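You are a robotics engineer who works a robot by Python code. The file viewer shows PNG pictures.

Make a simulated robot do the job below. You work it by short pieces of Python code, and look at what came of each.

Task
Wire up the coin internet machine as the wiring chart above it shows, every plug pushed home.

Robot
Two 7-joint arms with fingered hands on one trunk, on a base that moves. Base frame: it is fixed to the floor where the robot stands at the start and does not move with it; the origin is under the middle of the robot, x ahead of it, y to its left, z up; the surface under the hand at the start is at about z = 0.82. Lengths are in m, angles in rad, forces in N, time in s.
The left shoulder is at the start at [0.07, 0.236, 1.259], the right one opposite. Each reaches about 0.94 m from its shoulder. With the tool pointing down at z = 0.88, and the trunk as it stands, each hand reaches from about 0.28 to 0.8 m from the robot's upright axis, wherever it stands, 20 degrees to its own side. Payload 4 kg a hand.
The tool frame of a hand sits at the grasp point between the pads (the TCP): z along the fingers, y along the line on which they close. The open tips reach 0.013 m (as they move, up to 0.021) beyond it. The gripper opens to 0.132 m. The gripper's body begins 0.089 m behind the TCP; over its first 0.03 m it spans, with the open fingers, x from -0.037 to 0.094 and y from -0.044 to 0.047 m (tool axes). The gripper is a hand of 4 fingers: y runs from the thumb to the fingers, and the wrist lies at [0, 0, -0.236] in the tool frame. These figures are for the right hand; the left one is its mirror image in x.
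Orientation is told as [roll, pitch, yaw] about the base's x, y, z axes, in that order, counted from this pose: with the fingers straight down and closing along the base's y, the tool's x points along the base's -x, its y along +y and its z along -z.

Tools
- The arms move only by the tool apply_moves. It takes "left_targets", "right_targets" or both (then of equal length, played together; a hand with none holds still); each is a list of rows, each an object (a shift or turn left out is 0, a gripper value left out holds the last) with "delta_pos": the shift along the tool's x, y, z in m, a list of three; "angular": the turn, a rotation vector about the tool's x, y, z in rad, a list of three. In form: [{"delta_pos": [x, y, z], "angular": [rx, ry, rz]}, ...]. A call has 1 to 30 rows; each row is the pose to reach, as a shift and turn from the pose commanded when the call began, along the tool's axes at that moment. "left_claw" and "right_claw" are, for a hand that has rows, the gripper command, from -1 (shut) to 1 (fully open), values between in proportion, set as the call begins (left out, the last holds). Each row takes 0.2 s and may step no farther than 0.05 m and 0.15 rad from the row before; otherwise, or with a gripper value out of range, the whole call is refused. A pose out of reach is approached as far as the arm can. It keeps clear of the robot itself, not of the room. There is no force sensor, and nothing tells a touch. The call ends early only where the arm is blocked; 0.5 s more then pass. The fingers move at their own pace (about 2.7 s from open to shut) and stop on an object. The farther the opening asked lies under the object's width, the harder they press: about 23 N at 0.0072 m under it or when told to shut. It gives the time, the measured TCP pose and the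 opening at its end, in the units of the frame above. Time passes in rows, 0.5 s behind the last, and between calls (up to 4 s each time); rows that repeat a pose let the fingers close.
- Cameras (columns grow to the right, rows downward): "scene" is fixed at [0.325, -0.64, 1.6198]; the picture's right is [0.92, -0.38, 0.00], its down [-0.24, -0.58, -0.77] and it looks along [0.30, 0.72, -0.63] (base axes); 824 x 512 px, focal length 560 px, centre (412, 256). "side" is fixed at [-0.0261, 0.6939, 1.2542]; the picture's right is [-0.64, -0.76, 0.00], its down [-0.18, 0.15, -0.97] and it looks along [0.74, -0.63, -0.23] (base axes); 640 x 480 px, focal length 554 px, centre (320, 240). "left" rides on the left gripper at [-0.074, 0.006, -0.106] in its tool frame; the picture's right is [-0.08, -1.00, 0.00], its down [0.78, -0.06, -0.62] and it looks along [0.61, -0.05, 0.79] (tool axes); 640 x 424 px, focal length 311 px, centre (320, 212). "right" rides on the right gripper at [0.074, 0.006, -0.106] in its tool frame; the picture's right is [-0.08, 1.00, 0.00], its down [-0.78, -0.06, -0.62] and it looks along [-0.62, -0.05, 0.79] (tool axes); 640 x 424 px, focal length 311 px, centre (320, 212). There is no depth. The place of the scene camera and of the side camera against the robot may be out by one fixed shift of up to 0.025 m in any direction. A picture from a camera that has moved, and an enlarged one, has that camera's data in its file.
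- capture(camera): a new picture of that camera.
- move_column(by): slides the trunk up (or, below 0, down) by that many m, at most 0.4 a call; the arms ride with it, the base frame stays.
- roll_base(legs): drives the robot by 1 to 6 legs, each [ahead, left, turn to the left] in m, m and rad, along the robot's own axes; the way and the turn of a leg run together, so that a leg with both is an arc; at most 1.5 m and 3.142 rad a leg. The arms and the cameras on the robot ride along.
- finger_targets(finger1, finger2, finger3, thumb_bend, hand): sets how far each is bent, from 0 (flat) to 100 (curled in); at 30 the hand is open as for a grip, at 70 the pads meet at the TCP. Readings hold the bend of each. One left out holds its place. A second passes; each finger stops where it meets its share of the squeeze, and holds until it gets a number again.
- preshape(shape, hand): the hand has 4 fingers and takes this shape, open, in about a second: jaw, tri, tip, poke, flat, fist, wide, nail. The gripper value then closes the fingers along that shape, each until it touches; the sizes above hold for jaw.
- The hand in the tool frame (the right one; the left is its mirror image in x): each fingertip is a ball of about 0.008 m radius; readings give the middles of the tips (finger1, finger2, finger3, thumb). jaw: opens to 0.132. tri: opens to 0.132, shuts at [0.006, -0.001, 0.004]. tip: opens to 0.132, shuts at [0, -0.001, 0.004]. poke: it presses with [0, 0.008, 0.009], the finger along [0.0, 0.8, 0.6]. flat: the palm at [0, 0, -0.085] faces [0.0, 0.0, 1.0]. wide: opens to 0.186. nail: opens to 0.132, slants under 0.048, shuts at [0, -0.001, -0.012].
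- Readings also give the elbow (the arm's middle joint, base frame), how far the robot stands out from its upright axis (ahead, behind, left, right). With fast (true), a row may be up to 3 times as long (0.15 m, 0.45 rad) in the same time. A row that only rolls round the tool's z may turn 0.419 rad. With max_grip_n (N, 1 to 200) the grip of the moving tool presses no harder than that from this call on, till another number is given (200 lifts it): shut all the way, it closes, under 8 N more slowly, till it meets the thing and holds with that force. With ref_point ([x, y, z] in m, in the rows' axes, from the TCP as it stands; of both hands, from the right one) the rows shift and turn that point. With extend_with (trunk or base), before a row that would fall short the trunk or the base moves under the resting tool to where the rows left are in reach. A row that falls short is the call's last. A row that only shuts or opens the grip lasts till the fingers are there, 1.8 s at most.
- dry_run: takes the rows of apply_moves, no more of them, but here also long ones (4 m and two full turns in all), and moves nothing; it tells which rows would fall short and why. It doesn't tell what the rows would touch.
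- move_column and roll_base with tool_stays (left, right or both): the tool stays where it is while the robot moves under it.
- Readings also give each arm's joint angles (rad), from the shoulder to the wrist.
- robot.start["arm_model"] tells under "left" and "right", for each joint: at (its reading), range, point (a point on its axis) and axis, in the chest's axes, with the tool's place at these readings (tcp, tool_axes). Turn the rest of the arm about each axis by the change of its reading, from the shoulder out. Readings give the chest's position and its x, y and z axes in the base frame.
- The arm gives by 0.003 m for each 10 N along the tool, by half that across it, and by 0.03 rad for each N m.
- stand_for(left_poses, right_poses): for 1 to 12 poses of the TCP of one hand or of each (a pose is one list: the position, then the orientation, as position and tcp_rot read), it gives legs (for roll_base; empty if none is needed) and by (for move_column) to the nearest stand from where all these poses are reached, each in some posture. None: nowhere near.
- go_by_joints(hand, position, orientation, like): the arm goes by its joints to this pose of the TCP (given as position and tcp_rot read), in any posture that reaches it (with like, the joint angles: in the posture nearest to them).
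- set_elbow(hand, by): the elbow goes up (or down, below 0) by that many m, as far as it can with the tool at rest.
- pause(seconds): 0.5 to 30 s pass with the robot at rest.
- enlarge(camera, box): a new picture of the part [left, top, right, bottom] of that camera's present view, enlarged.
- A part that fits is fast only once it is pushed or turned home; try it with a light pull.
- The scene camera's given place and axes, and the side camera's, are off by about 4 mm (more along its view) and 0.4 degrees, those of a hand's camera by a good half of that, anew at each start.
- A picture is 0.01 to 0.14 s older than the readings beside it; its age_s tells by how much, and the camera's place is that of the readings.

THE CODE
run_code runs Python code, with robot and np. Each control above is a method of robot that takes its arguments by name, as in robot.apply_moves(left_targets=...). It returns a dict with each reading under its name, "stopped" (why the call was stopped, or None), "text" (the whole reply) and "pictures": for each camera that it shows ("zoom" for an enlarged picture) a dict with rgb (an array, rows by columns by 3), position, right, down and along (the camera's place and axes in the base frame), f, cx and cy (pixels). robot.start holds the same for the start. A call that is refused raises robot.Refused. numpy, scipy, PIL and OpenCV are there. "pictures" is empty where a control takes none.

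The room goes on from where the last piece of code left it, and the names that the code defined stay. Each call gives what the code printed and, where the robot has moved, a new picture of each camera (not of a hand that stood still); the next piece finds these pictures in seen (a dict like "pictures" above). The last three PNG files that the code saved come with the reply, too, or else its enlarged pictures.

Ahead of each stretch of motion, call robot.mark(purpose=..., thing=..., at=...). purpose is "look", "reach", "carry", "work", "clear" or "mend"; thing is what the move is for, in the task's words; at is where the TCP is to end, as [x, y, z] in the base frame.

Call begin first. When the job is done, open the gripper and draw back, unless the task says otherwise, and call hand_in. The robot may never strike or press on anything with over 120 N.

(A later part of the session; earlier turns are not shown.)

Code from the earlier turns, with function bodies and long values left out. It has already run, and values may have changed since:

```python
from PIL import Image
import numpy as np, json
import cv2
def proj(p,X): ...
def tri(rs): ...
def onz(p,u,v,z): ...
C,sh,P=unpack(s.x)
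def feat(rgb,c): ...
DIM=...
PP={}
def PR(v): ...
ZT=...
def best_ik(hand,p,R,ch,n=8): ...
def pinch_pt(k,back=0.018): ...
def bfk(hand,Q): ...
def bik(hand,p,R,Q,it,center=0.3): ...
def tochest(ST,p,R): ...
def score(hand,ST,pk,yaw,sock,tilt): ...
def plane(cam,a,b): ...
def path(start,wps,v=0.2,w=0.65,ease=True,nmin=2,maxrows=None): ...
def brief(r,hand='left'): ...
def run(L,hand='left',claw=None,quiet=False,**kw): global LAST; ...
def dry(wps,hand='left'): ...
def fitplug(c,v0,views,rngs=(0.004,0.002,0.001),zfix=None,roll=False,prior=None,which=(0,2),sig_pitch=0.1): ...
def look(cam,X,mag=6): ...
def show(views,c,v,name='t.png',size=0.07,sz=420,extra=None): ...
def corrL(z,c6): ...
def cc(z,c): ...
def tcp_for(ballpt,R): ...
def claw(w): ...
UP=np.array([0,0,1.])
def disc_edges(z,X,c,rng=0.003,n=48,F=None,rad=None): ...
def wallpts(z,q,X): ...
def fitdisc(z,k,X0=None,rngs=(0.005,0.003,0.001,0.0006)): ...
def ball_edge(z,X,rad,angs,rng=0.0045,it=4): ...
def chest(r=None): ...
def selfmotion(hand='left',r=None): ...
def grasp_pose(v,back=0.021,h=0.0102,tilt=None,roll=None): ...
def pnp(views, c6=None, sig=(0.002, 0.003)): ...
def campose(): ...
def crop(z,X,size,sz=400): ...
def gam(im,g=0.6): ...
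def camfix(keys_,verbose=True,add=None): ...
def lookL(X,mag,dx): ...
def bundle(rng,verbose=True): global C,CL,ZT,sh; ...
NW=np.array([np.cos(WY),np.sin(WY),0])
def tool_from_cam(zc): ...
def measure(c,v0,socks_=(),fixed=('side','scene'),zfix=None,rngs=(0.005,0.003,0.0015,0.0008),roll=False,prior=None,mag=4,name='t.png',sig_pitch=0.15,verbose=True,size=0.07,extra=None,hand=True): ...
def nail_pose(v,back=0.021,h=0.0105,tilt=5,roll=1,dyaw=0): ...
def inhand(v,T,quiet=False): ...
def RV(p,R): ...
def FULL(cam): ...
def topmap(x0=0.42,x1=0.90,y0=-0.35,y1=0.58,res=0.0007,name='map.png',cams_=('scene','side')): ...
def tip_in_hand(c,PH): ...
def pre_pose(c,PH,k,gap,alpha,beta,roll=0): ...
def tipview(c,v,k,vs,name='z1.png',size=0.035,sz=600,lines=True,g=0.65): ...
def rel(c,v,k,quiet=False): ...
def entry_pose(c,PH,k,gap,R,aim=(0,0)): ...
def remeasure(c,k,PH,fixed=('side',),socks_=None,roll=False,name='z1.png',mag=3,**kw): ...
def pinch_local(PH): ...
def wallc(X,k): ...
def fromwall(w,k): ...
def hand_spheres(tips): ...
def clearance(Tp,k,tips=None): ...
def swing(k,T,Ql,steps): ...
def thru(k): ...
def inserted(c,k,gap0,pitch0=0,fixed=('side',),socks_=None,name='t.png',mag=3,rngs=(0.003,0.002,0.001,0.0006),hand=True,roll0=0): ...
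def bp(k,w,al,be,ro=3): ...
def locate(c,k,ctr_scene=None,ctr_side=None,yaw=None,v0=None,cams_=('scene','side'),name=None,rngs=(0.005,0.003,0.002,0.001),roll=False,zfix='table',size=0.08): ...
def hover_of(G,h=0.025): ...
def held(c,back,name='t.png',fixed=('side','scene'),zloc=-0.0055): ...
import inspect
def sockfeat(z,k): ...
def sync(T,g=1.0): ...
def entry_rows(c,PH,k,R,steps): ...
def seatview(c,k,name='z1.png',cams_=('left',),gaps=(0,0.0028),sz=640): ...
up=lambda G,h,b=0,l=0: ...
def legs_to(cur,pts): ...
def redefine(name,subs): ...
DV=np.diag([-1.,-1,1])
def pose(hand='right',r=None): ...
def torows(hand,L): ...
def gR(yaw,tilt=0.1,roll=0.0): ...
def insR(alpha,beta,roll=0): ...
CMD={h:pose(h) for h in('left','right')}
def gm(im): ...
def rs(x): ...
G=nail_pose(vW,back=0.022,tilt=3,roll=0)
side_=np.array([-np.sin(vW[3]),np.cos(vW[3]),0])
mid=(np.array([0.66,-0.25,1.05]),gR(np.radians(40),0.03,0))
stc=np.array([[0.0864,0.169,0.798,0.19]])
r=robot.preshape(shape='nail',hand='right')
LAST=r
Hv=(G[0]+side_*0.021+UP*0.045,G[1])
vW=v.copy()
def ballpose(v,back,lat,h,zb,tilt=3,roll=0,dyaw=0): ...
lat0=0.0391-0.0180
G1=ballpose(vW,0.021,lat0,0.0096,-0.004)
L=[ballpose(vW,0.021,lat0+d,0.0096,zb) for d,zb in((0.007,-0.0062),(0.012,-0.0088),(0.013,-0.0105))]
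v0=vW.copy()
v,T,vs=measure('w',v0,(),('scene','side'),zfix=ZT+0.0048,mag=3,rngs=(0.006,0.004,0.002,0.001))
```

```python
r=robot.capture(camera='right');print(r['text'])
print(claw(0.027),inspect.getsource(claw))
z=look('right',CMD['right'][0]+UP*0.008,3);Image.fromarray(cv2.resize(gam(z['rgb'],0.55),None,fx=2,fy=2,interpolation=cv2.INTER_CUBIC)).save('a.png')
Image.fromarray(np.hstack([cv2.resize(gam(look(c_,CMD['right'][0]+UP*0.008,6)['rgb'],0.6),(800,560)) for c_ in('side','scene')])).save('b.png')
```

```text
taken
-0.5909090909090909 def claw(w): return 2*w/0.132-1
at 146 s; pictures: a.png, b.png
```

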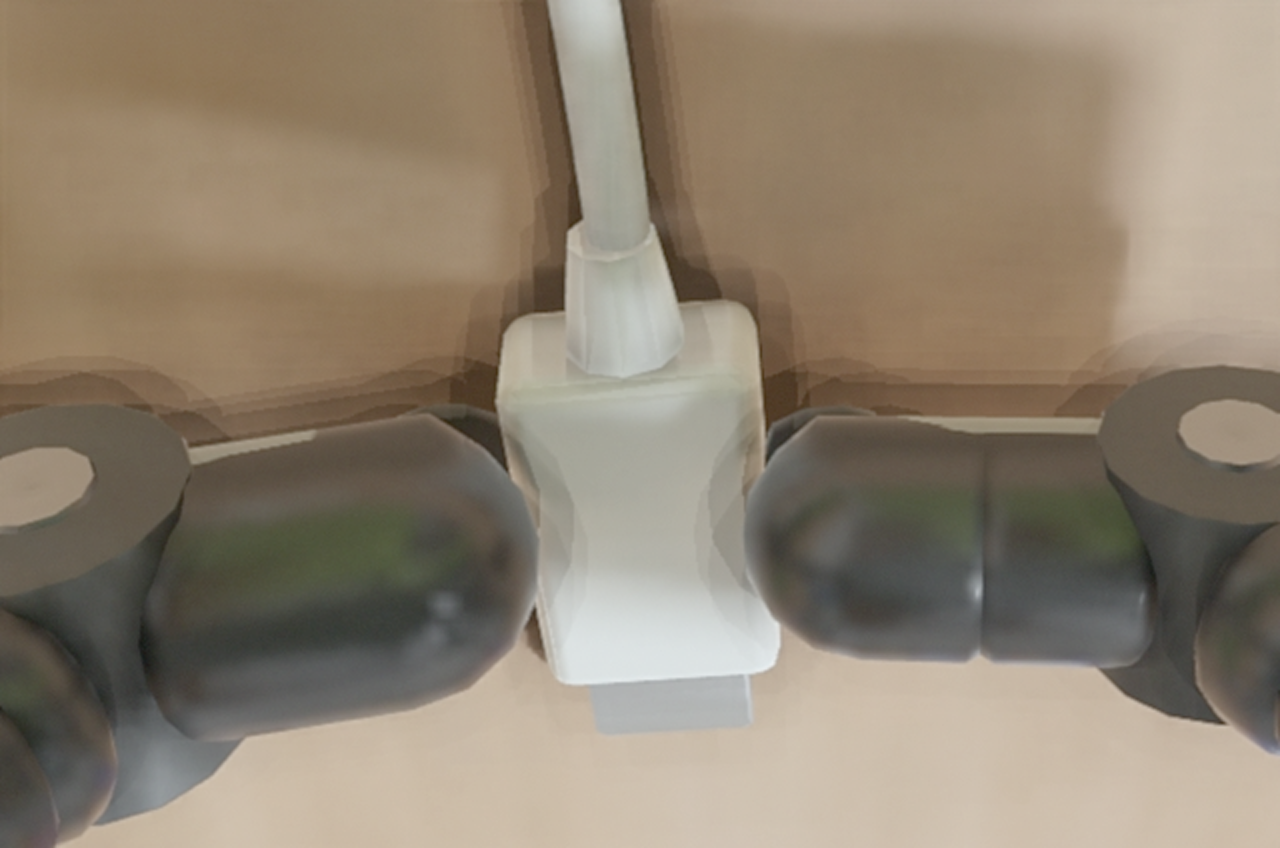

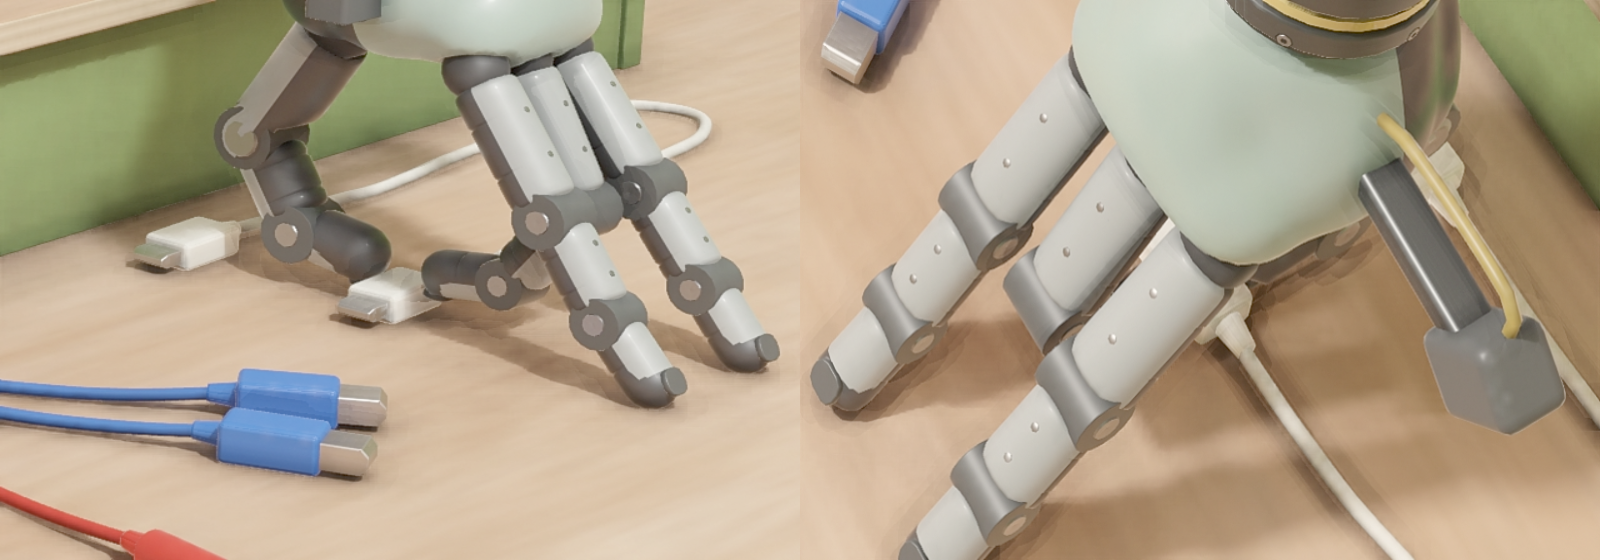

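```python
r=robot.pause(seconds=0.5);LAST=r;print(r['text'])
```

```text
t: 146.8
left_position: [-0.1565, 0.7241, 1.0]
left_tcp_rot: [0.004, 0.175, -1.533]
left_grip_width: 0.1311
left_shape: nail
left_bend: [2.0, 30.0, 1.0, 30.0]
left_fingertips: [[-0.0235, 0.0999, -0.0103], [-0.0002, 0.0746, 0.0045], [0.0222, 0.1025, -0.0117], [0.0001, -0.0768, 0.0032]]
left_joint angles: [1.054, 1.95, -1.782, 2.135, -0.756, -0.316, 0.874]
left_elbow: [-0.3384, 0.5529, 1.4927]
right_position: [0.6794, -0.2945, 0.8192]
right_tcp_rot: [0.001, -0.054, 1.646]
right_grip_width: 0.0274
right_shape: nail
right_bend: [3.0, 66.0, 2.0, 50.0]
right_fingertips: [[0.0231, 0.1005, -0.0099], [0.0001, 0.0227, -0.011], [-0.0232, 0.1022, -0.0125], [-0.0005, -0.0248, -0.0133]]
right_joint angles: [0.349, 1.398, -2.066, 0.953, 0.202, 0.483, -0.675]
right_elbow: [0.5566, -0.1726, 1.3624]
trunk travel left (down, up): [-0.928, 0.012]
robot x, y, heading: [0.0864, 0.169, 0.798]
stands out: [0.333, 0.288, 0.631, 0.832]
chest position: [0.0851, 0.1682, 1.4489]
chest axes: [[0.6969, 0.7171, -0.0007], [-0.7171, 0.6969, 0.0004], [0.0008, 0.0002, 1.0]]
at 147 s; pictures: scene, right, side
```

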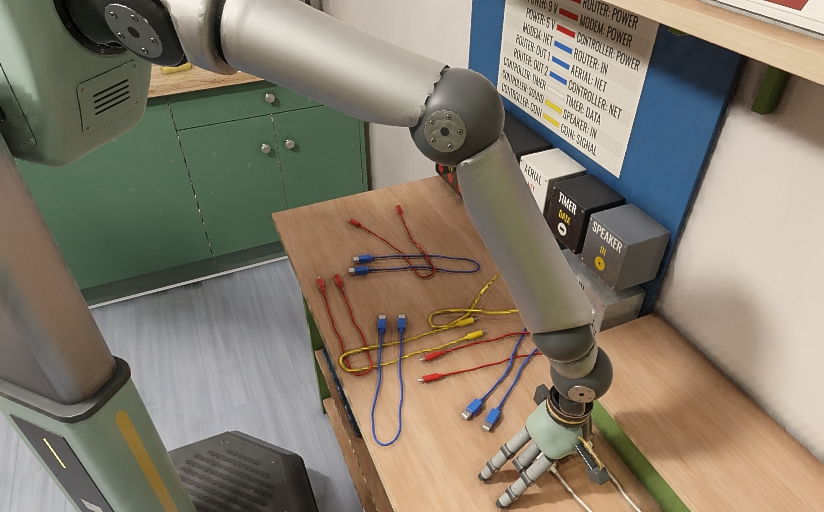

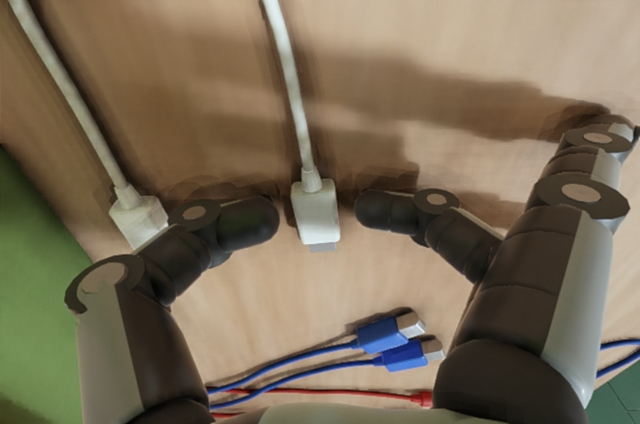

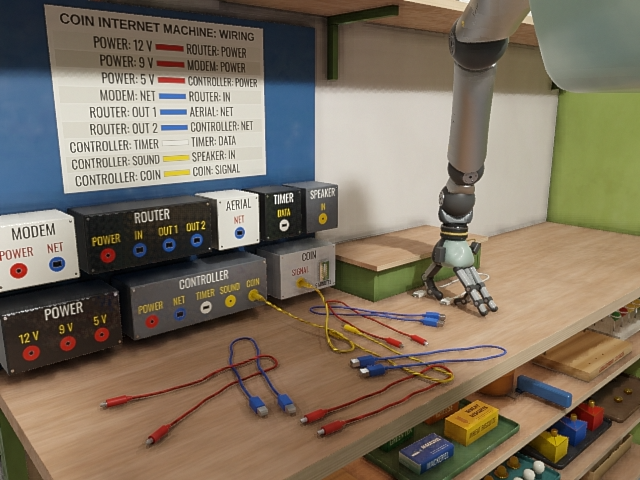

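```python
_feat0=feat
def feat(rgb,c):
    if c!='w': return _feat0(rgb,c)
    x=cv2.GaussianBlur(rgb,(0,0),0.8).astype(float);r,g,b=x[...,0],x[...,1],x[...,2]
    return np.minimum(0.075-(r-g)/(r+20),(g-72)/300)
Tn=pose('right');v0=np.r_[Tn[0]+Tn[1]@[0.02,0.001,0],np.radians(96),0,0];v0[2]=ZT+0.0048
v,T,vs=measure('w',v0,(),('side',),zfix=ZT+0.0048,mag=3,rngs=(0.004,0.003,0.002,0.001),sig_pitch=0.03);PH=inhand(v,T)
F=feat(vs[0]['rgb'],'w');Image.fromarray(np.hstack([gam(vs[0]['rgb'],0.6),np.dstack([np.uint8(F>0)*255]*3)])).save('a.png')
print((T[0]+T[1]@[0,0,-0.012])[2]-ZT)
```

```text
plug [ 0.6777 -0.278   0.8254] [97.4 -1.5  0. ] [('right', 120, 0.14), ('side', 28, 0.18)] sockets []
tcp [ 0.68  -0.294  0.818] vs cmd mm [-0.5  2.5 -1.2] [0.003  0.0006 0.0024]
in hand: shoulder [16.4 -1.1 -6.5] axis at pinch (y,z) mm [-0.2 -6.9] nose-down 1.7 yaw(to fingers) -3.0
0.009920523340206544
at 147 s; pictures: t.png, a.png
```

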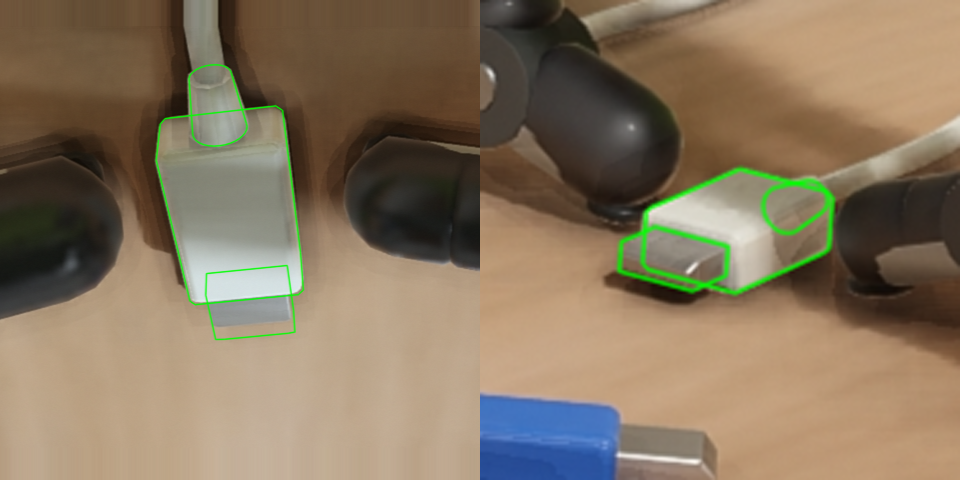

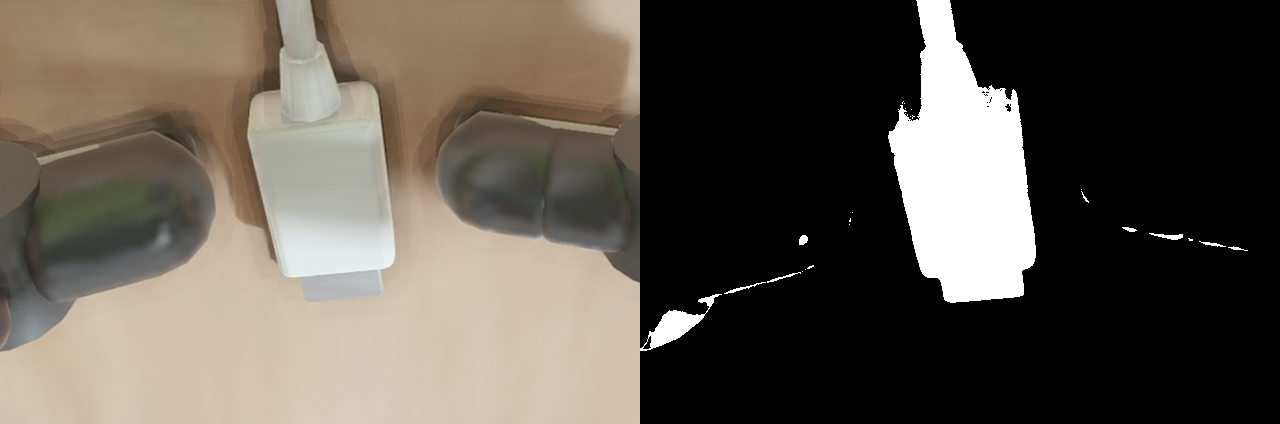

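```python
sync(T,0.7);DIM['w'][3]=0.010
G=ballpose(v,0.0225,0.0,0.0100,-0.012)
run([(0.5*(CMD['right'][0]+G[0])+UP*0.0005,G[1]),G],quiet=True)
run([G]*3,claw=-1,max_grip_n=5)
robot.mark(purpose='carry',thing='white lead, first plug, to CONTROLLER TIMER socket',at=(P['C_T']-NW*0.04).tolist())
run([up(G,h) for h in(0.005,0.012,0.02,0.03)])
print(LAST['right_fingertips'],LAST['right_bend'])
v,T,PH=held('w',0.0225)
```

```text
t 149.6 stopped None | pos [ 0.6773 -0.3019  0.8198] err mm [-2.2 -2.1  1.7] rot err [-0.0056  0.0093 -0.0003] | grip 0.0117 q [0.34, 1.389, -2.077, 0.932, 0.211, 0.499, -0.716] chest z 1.4483
t 150.9 stopped None | pos [ 0.6789 -0.3007  0.8479] err mm [-0.6 -0.9 -0.2] rot err [-0.0024 -0.0074  0.0019] | grip 0.012 q [0.415, 1.499, -2.066, 1.065, 0.129, 0.471, -0.812] chest z 1.4479
[[0.0226, 0.0862, -0.0004], [0.0002, 0.0131, -0.0112], [-0.0227, 0.0829, 0.0022], [-0.0003, -0.0182, -0.013]] [18.0, 72.0, 21.0, 54.0]
plug [ 0.678  -0.2792  0.8537] [98.2 -0.4  3.2] [('right', 78, 0.11), ('side', 27, 0.18), ('scene', 6, 0.19)] sockets []
tcp [ 0.6798 -0.3013  0.8461] vs cmd mm [ 0.2 -1.5 -2. ] [-0.0028 -0.0067  0.0016]
in hand: shoulder [22.6  1.2 -6.6] axis at pinch (y,z) mm [ 1.5 -7.5] nose-down 2.4 yaw(to fingers) -0.8
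at 151 s; pictures: scene, right, side, t.png
```

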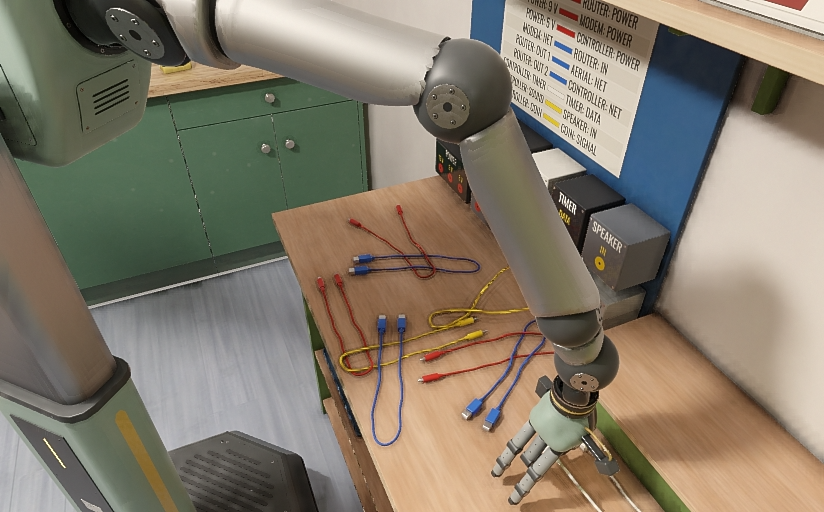

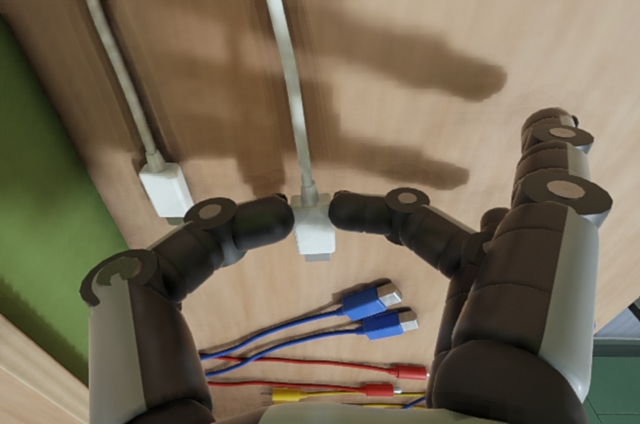

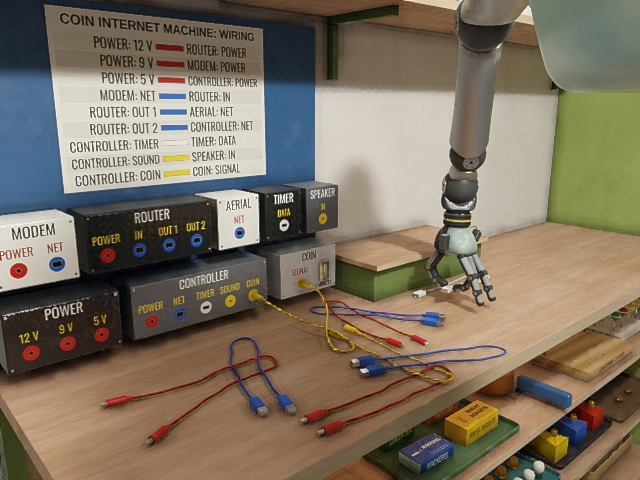

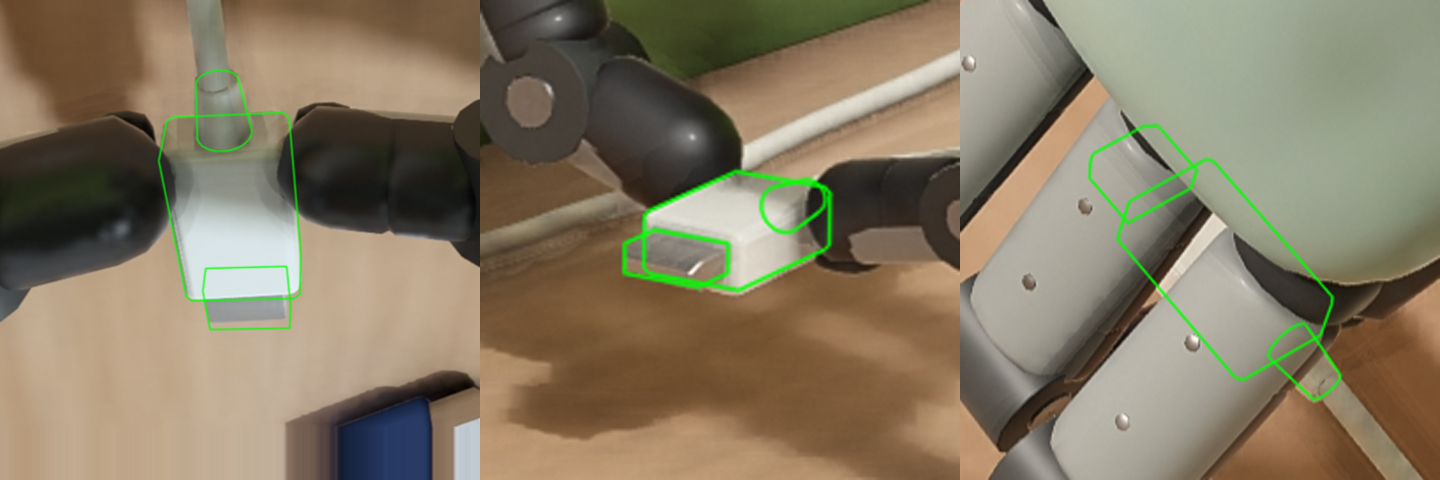

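```python
G0=CMD['right']
W=[(np.array([0.655,-0.27,0.91]),gR(np.radians(95),0.06,0)),(np.array([0.585,-0.13,0.985]),gR(np.radians(75),0.08,0))]
print(dry(W));run(path(G0,W,v=0.16))
```

```text
every row is in reach
right fingertips at the last pose, as now bent (base frame): [[0.495, -0.131, 0.982], [0.571, -0.128, 0.995], [0.509, -0.087, 0.984], [0.601, -0.136, 0.997]]
t 153.4 stopped None | pos [ 0.5844 -0.1299  0.9833] err mm [-0.6  0.1 -1.7] rot err [0.0053 0.0006 0.0022] | grip 0.012 q [0.592, 2.035, -1.747, 2.065, -0.363, -0.017, -0.574] chest z 1.4499
at 153 s; pictures: scene, right, side
```

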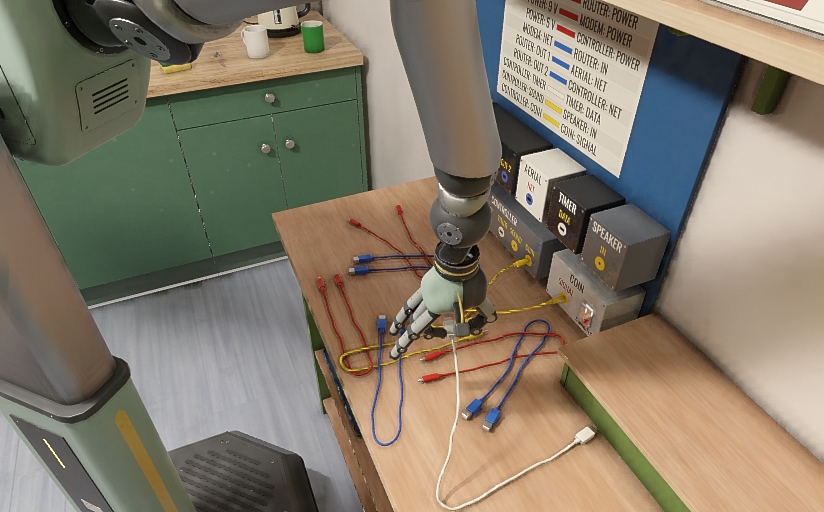

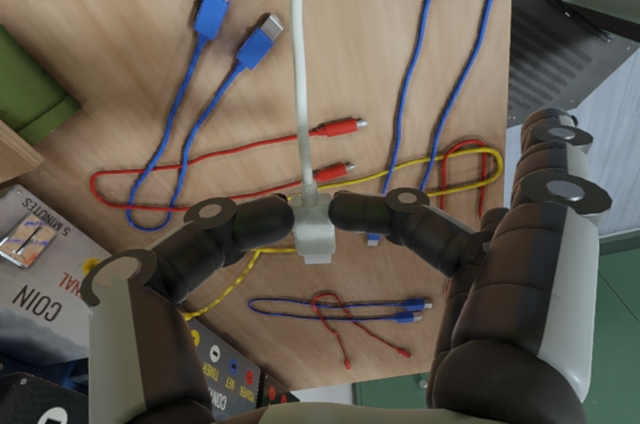

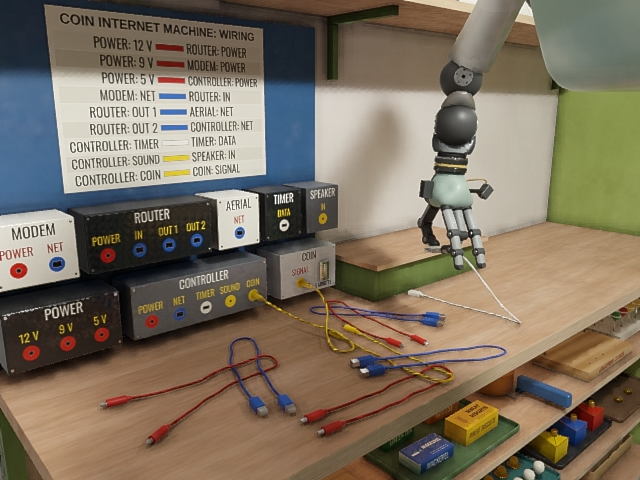

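```python
robot.mark(purpose='carry',thing='white lead, first plug, to TIMER DATA socket',at=(P['TIM']-NW*0.04).tolist())
W=[(np.array([0.50,-0.13,1.12]),gR(np.radians(50),0.08,0))]
print(dry(W));run(path(CMD['right'],W,v=0.14))
topmap(0.42,0.9,-0.45,0.1,0.0008)
```

```text
every row is in reach
right fingertips at the last pose, as now bent (base frame): [[0.418, -0.093, 1.117], [0.488, -0.123, 1.13], [0.45, -0.059, 1.119], [0.511, -0.143, 1.132]]
t 155.6 stopped None | pos [ 0.4967 -0.1302  1.1185] err mm [-3.3 -0.2 -1.5] rot err [-0.0023  0.0019  0.0003] | grip 0.012 q [0.469, 2.56, -1.684, 2.487, -0.33, 0.042, -0.183] chest z 1.4482
at 157 s; pictures: scene, right, side, map.png
```

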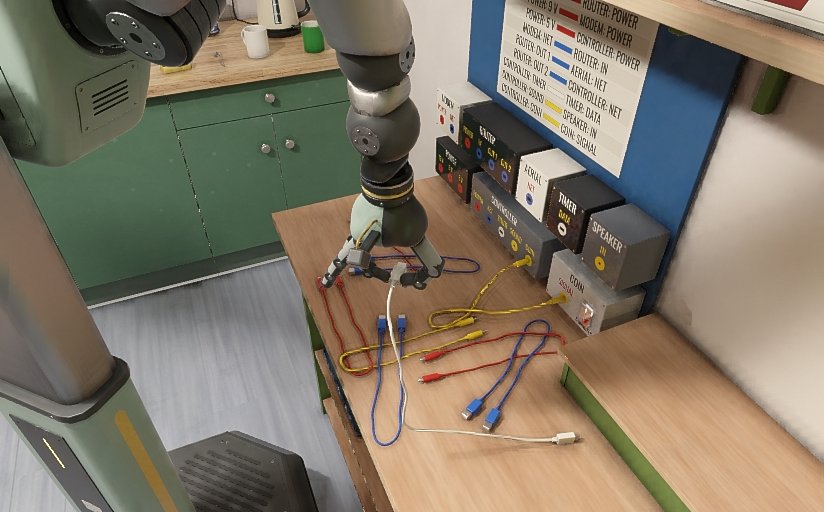

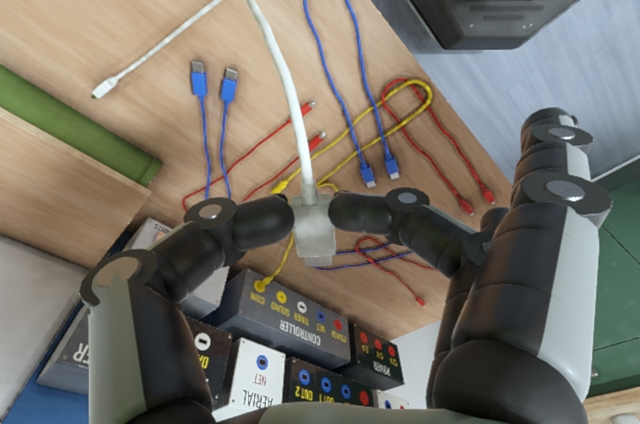

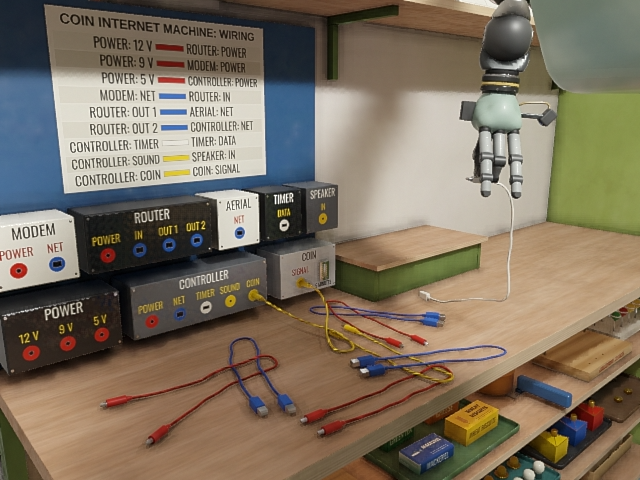

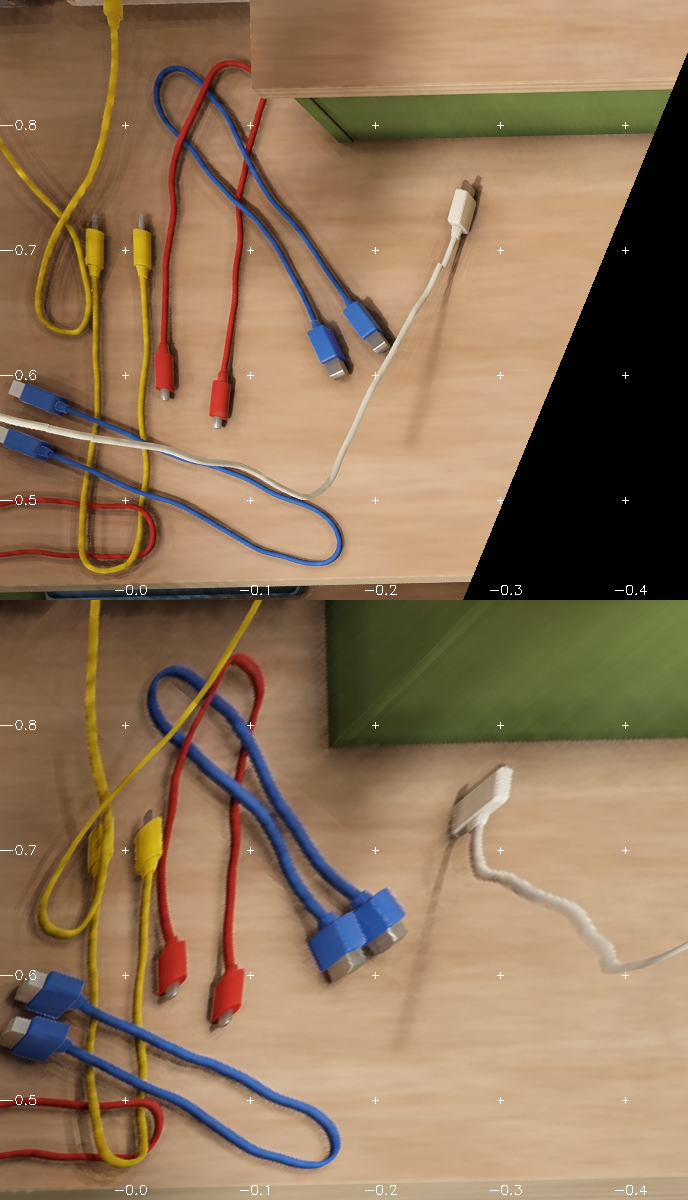

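```python
W=[(np.array([0.47,-0.24,1.125]),gR(np.radians(48),0.08,0)),(np.array([0.415,-0.33,1.13]),gR(np.radians(45),0.08,0))]
print(dry(W));run(path(CMD['right'],W,v=0.14))
topmap(0.42,0.9,-0.45,0.1,0.0008)
```

```text
every row is in reach
right fingertips at the last pose, as now bent (base frame): [[0.336, -0.286, 1.127], [0.404, -0.322, 1.14], [0.371, -0.256, 1.129], [0.425, -0.344, 1.142]]
t 159.1 stopped None | pos [ 0.4136 -0.3314  1.129 ] err mm [-1.4 -1.4 -1. ] rot err [-0.0014 -0.0028  0.0014] | grip 0.012 q [0.162, 2.339, -2.374, 2.04, 0.518, 0.37, -0.379] chest z 1.4481
at 162 s; pictures: scene, right, side, map.png
```

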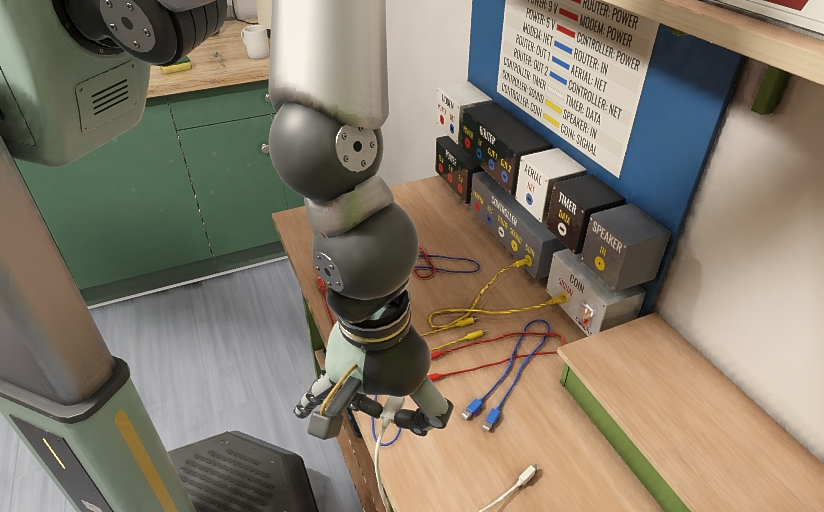

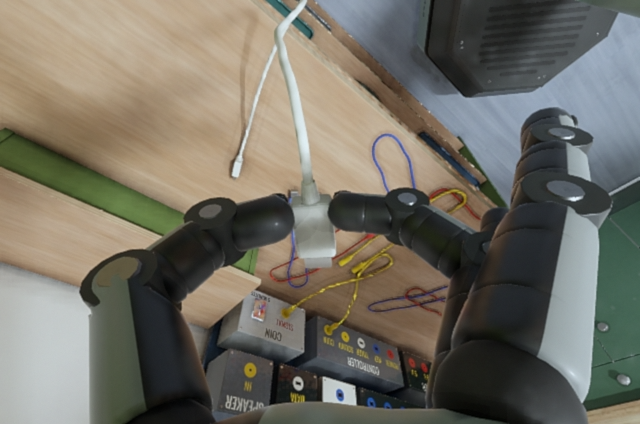

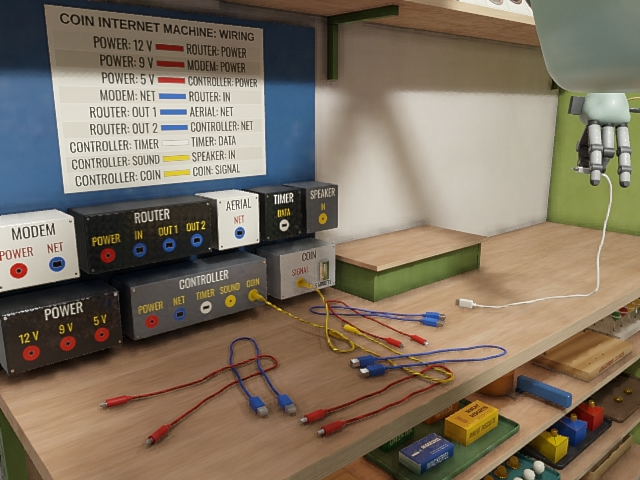

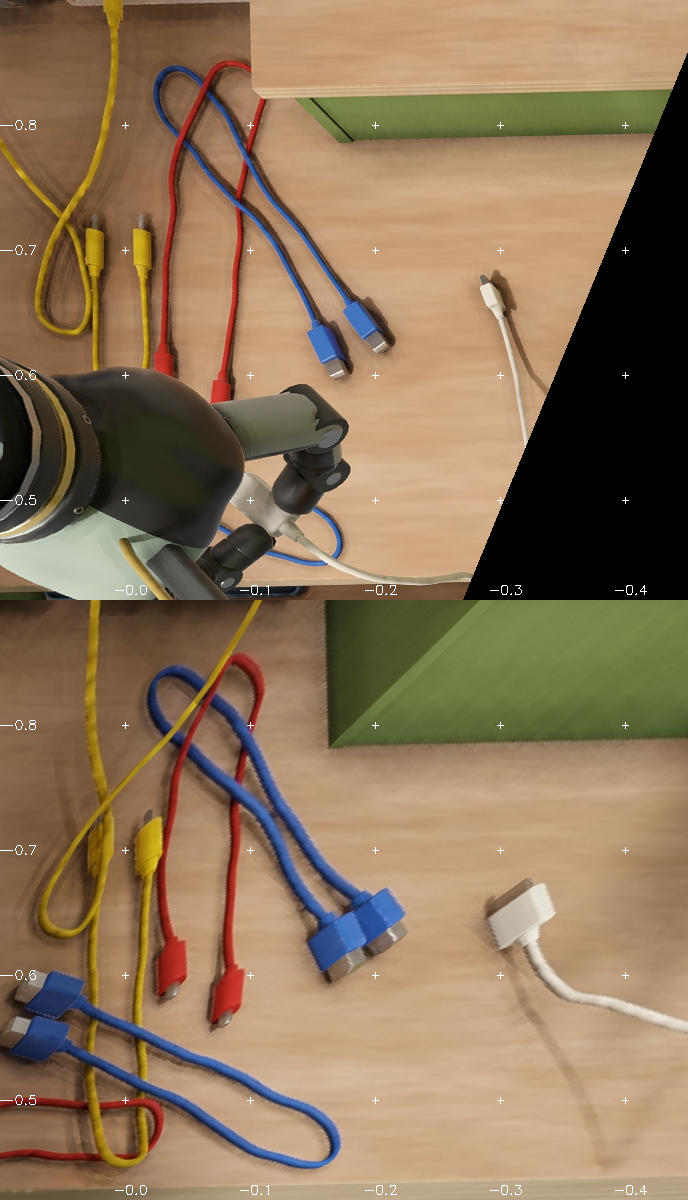

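```python
def level_R(PH,alpha,beta):
    """hand turn with that tilt and yaw, rolled so that the held flat plug has no roll"""
    ro=0
    for i in range(3): ro-=np.degrees(RV(np.zeros(3),insR(alpha,beta,ro)@PH[1])[5])
    return insR(alpha,beta,ro),ro
R,ro=level_R(PH,5.5,4);print(ro);R=insR(5.5,4,np.clip(ro,-2,2))
PRE=entry_pose('w',PH,'TIM',0.009,R)
for g_ in(0,-0.003,-0.005): print(g_,clearance(entry_pose('w',PH,'TIM',g_,R),'TIM'))
W=[(np.array([0.60,-0.14,1.125]),gR(np.radians(25),0.08,0)),(np.array([0.745,-0.01,1.085]),gR(np.radians(8),0.09,0)),up(PRE,0.008,0.022),PRE]
print(dry(W));run(path(CMD['right'],W[:3],v=0.2)[:-1]+path(W[2],[PRE],v=0.06,ease=False,nmin=3))
v,T,PH=remeasure('w','TIM',PH,fixed=('side','scene'),roll=True)
```

```text
-3.4713458538639297
0 (np.float64(-0.000724217731019848), 12)
-0.003 (np.float64(-0.0037242177310198663), 12)
-0.005 (np.float64(-0.005724217731019841), 12)
every row is in reach
right fingertips at the last pose, as now bent (base frame): [[0.806, 0.091, 0.992], [0.834, 0.02, 1.008], [0.852, 0.093, 0.994], [0.837, -0.01, 1.011]]
t 166.4 stopped None | pos [0.837  0.0084 0.9969] err mm [-1.   0.1 -0.6] rot err [-0.0029 -0.0003  0.0031] | grip 0.012 q [-0.916, 2.098, -0.147, 1.499, -0.44, 0.271, 1.107] chest z 1.4484
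plug [0.8607 0.0086 1.0052] [ 5.6 -6.1  5.4] [('right', 60, 0.12), ('side', 20, 0.14), ('scene', 29, 0.32)] sockets ['C_S', 'C_C', 'COIN', 'TIM', 'SPK']
tcp [0.8368 0.0075 0.9965] vs cmd mm [-1.3 -0.8 -1. ] [-0.0044 -0.0023  0.0025]
in hand: shoulder [24.6  1.5 -6.3] axis at pinch (y,z) mm [ 1.5 -6.1] nose-down -0.5 yaw(to fingers) 0.1
tip gap 8.3  tip off (left,up) -1.71 -0.96 | axis hits wall at (left,up) -1.09 -0.07 | shoulder gap 18.2 | nose-up 6.1 left 4.3 roll 5.4
at 166 s; pictures: scene, right, side, z1.png
```

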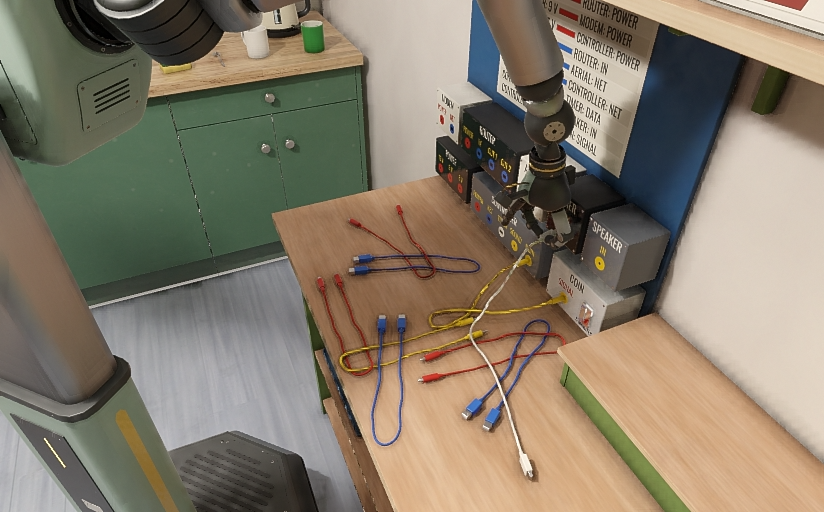

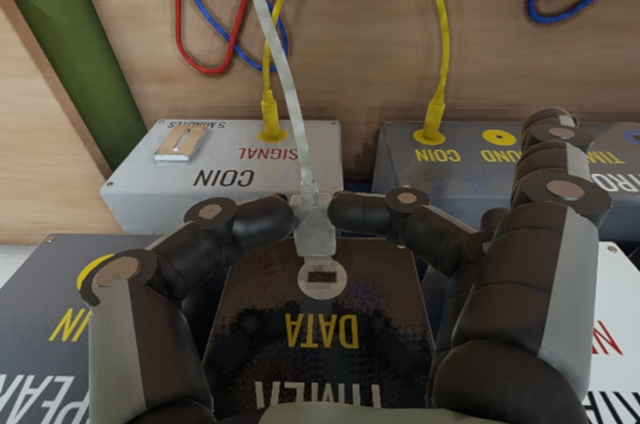

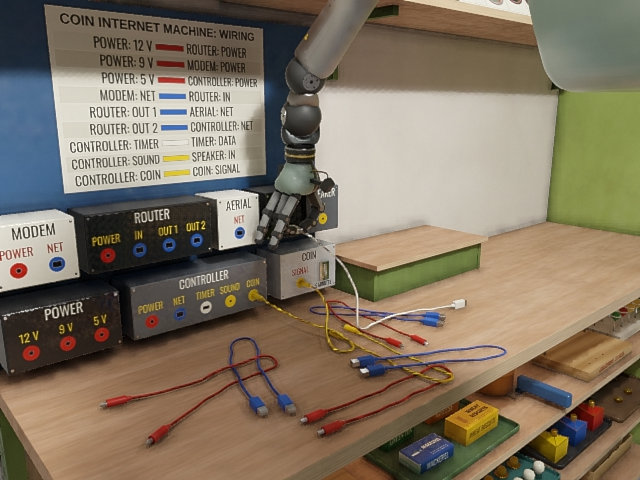

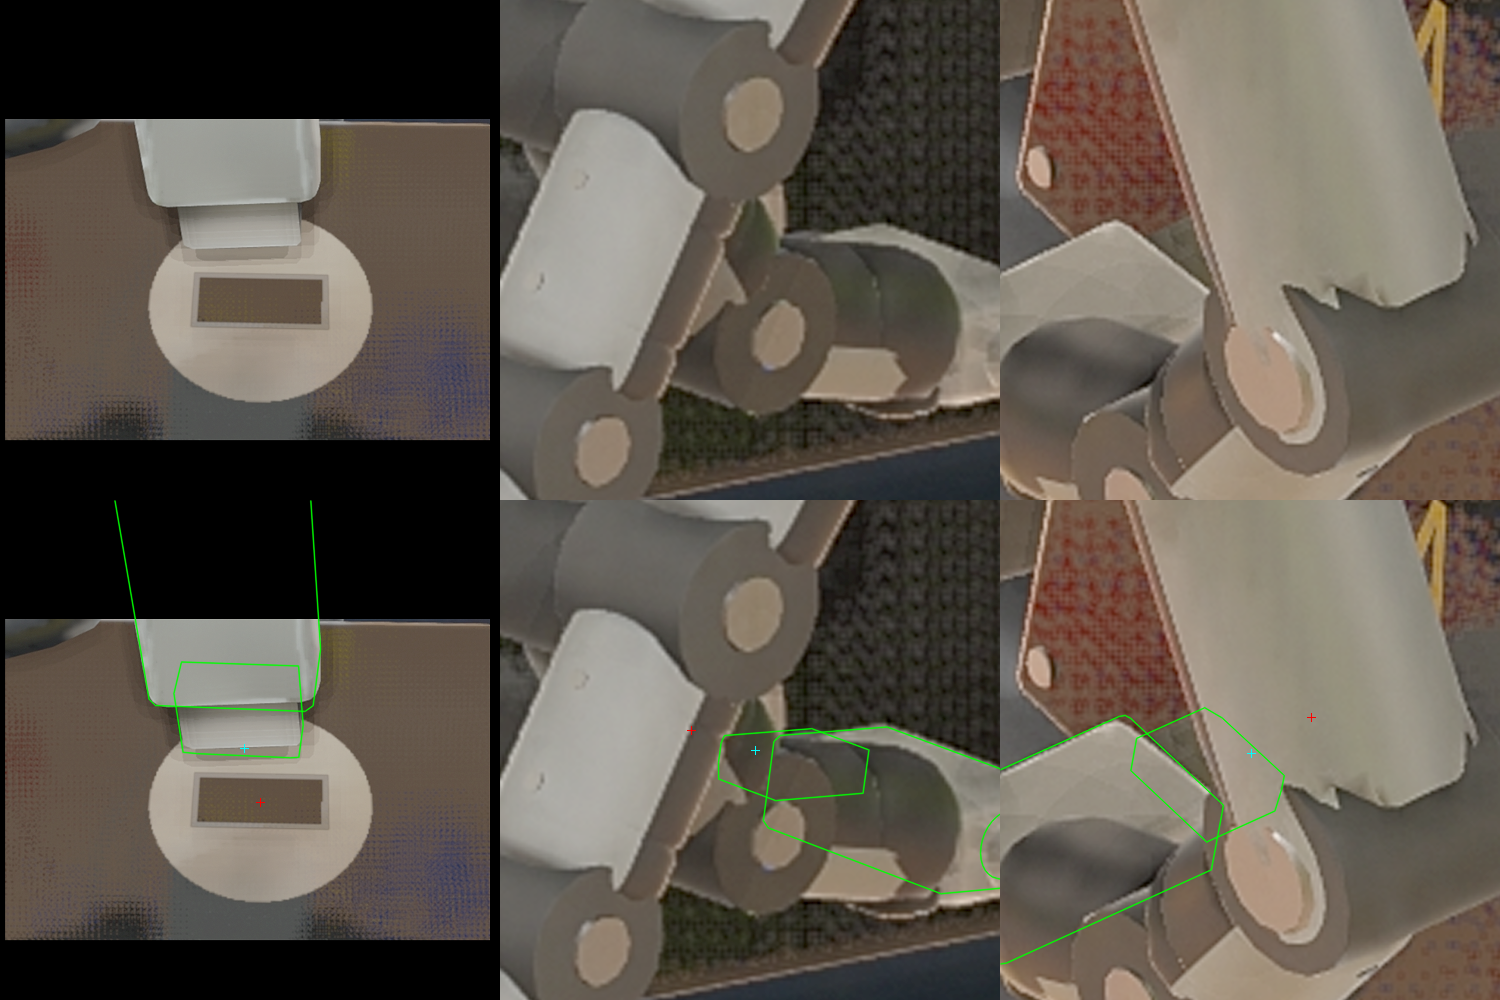

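```python
X=tri([(FULL('scene'),(526,463)),(FULL('side'),(459,303))]) if False else None
Xa=onz(FULL('scene'),526,464,ZT+0.008);print(Xa)
ims=[]
for c_ in('scene','side'):
    z=look(c_,Xa,6);q=proj(z,Xa);ims.append(cv2.resize(cv2.getRectSubPix(gam(z['rgb'],0.9),(260,260),(float(q[0]),float(q[1]))),(780,780),interpolation=cv2.INTER_CUBIC))
Image.fromarray(np.hstack(ims)).save('a.png')
z=look('right',P['TIM']-NW*0.018,4);Image.fromarray(cv2.resize(gam(z['rgb'],0.7),None,fx=2.2,fy=2.2,interpolation=cv2.INTER_CUBIC)).save('b.png')
```

```text
[ 0.6471 -0.2866  0.8281]
at 166 s; pictures: a.png, b.png
```

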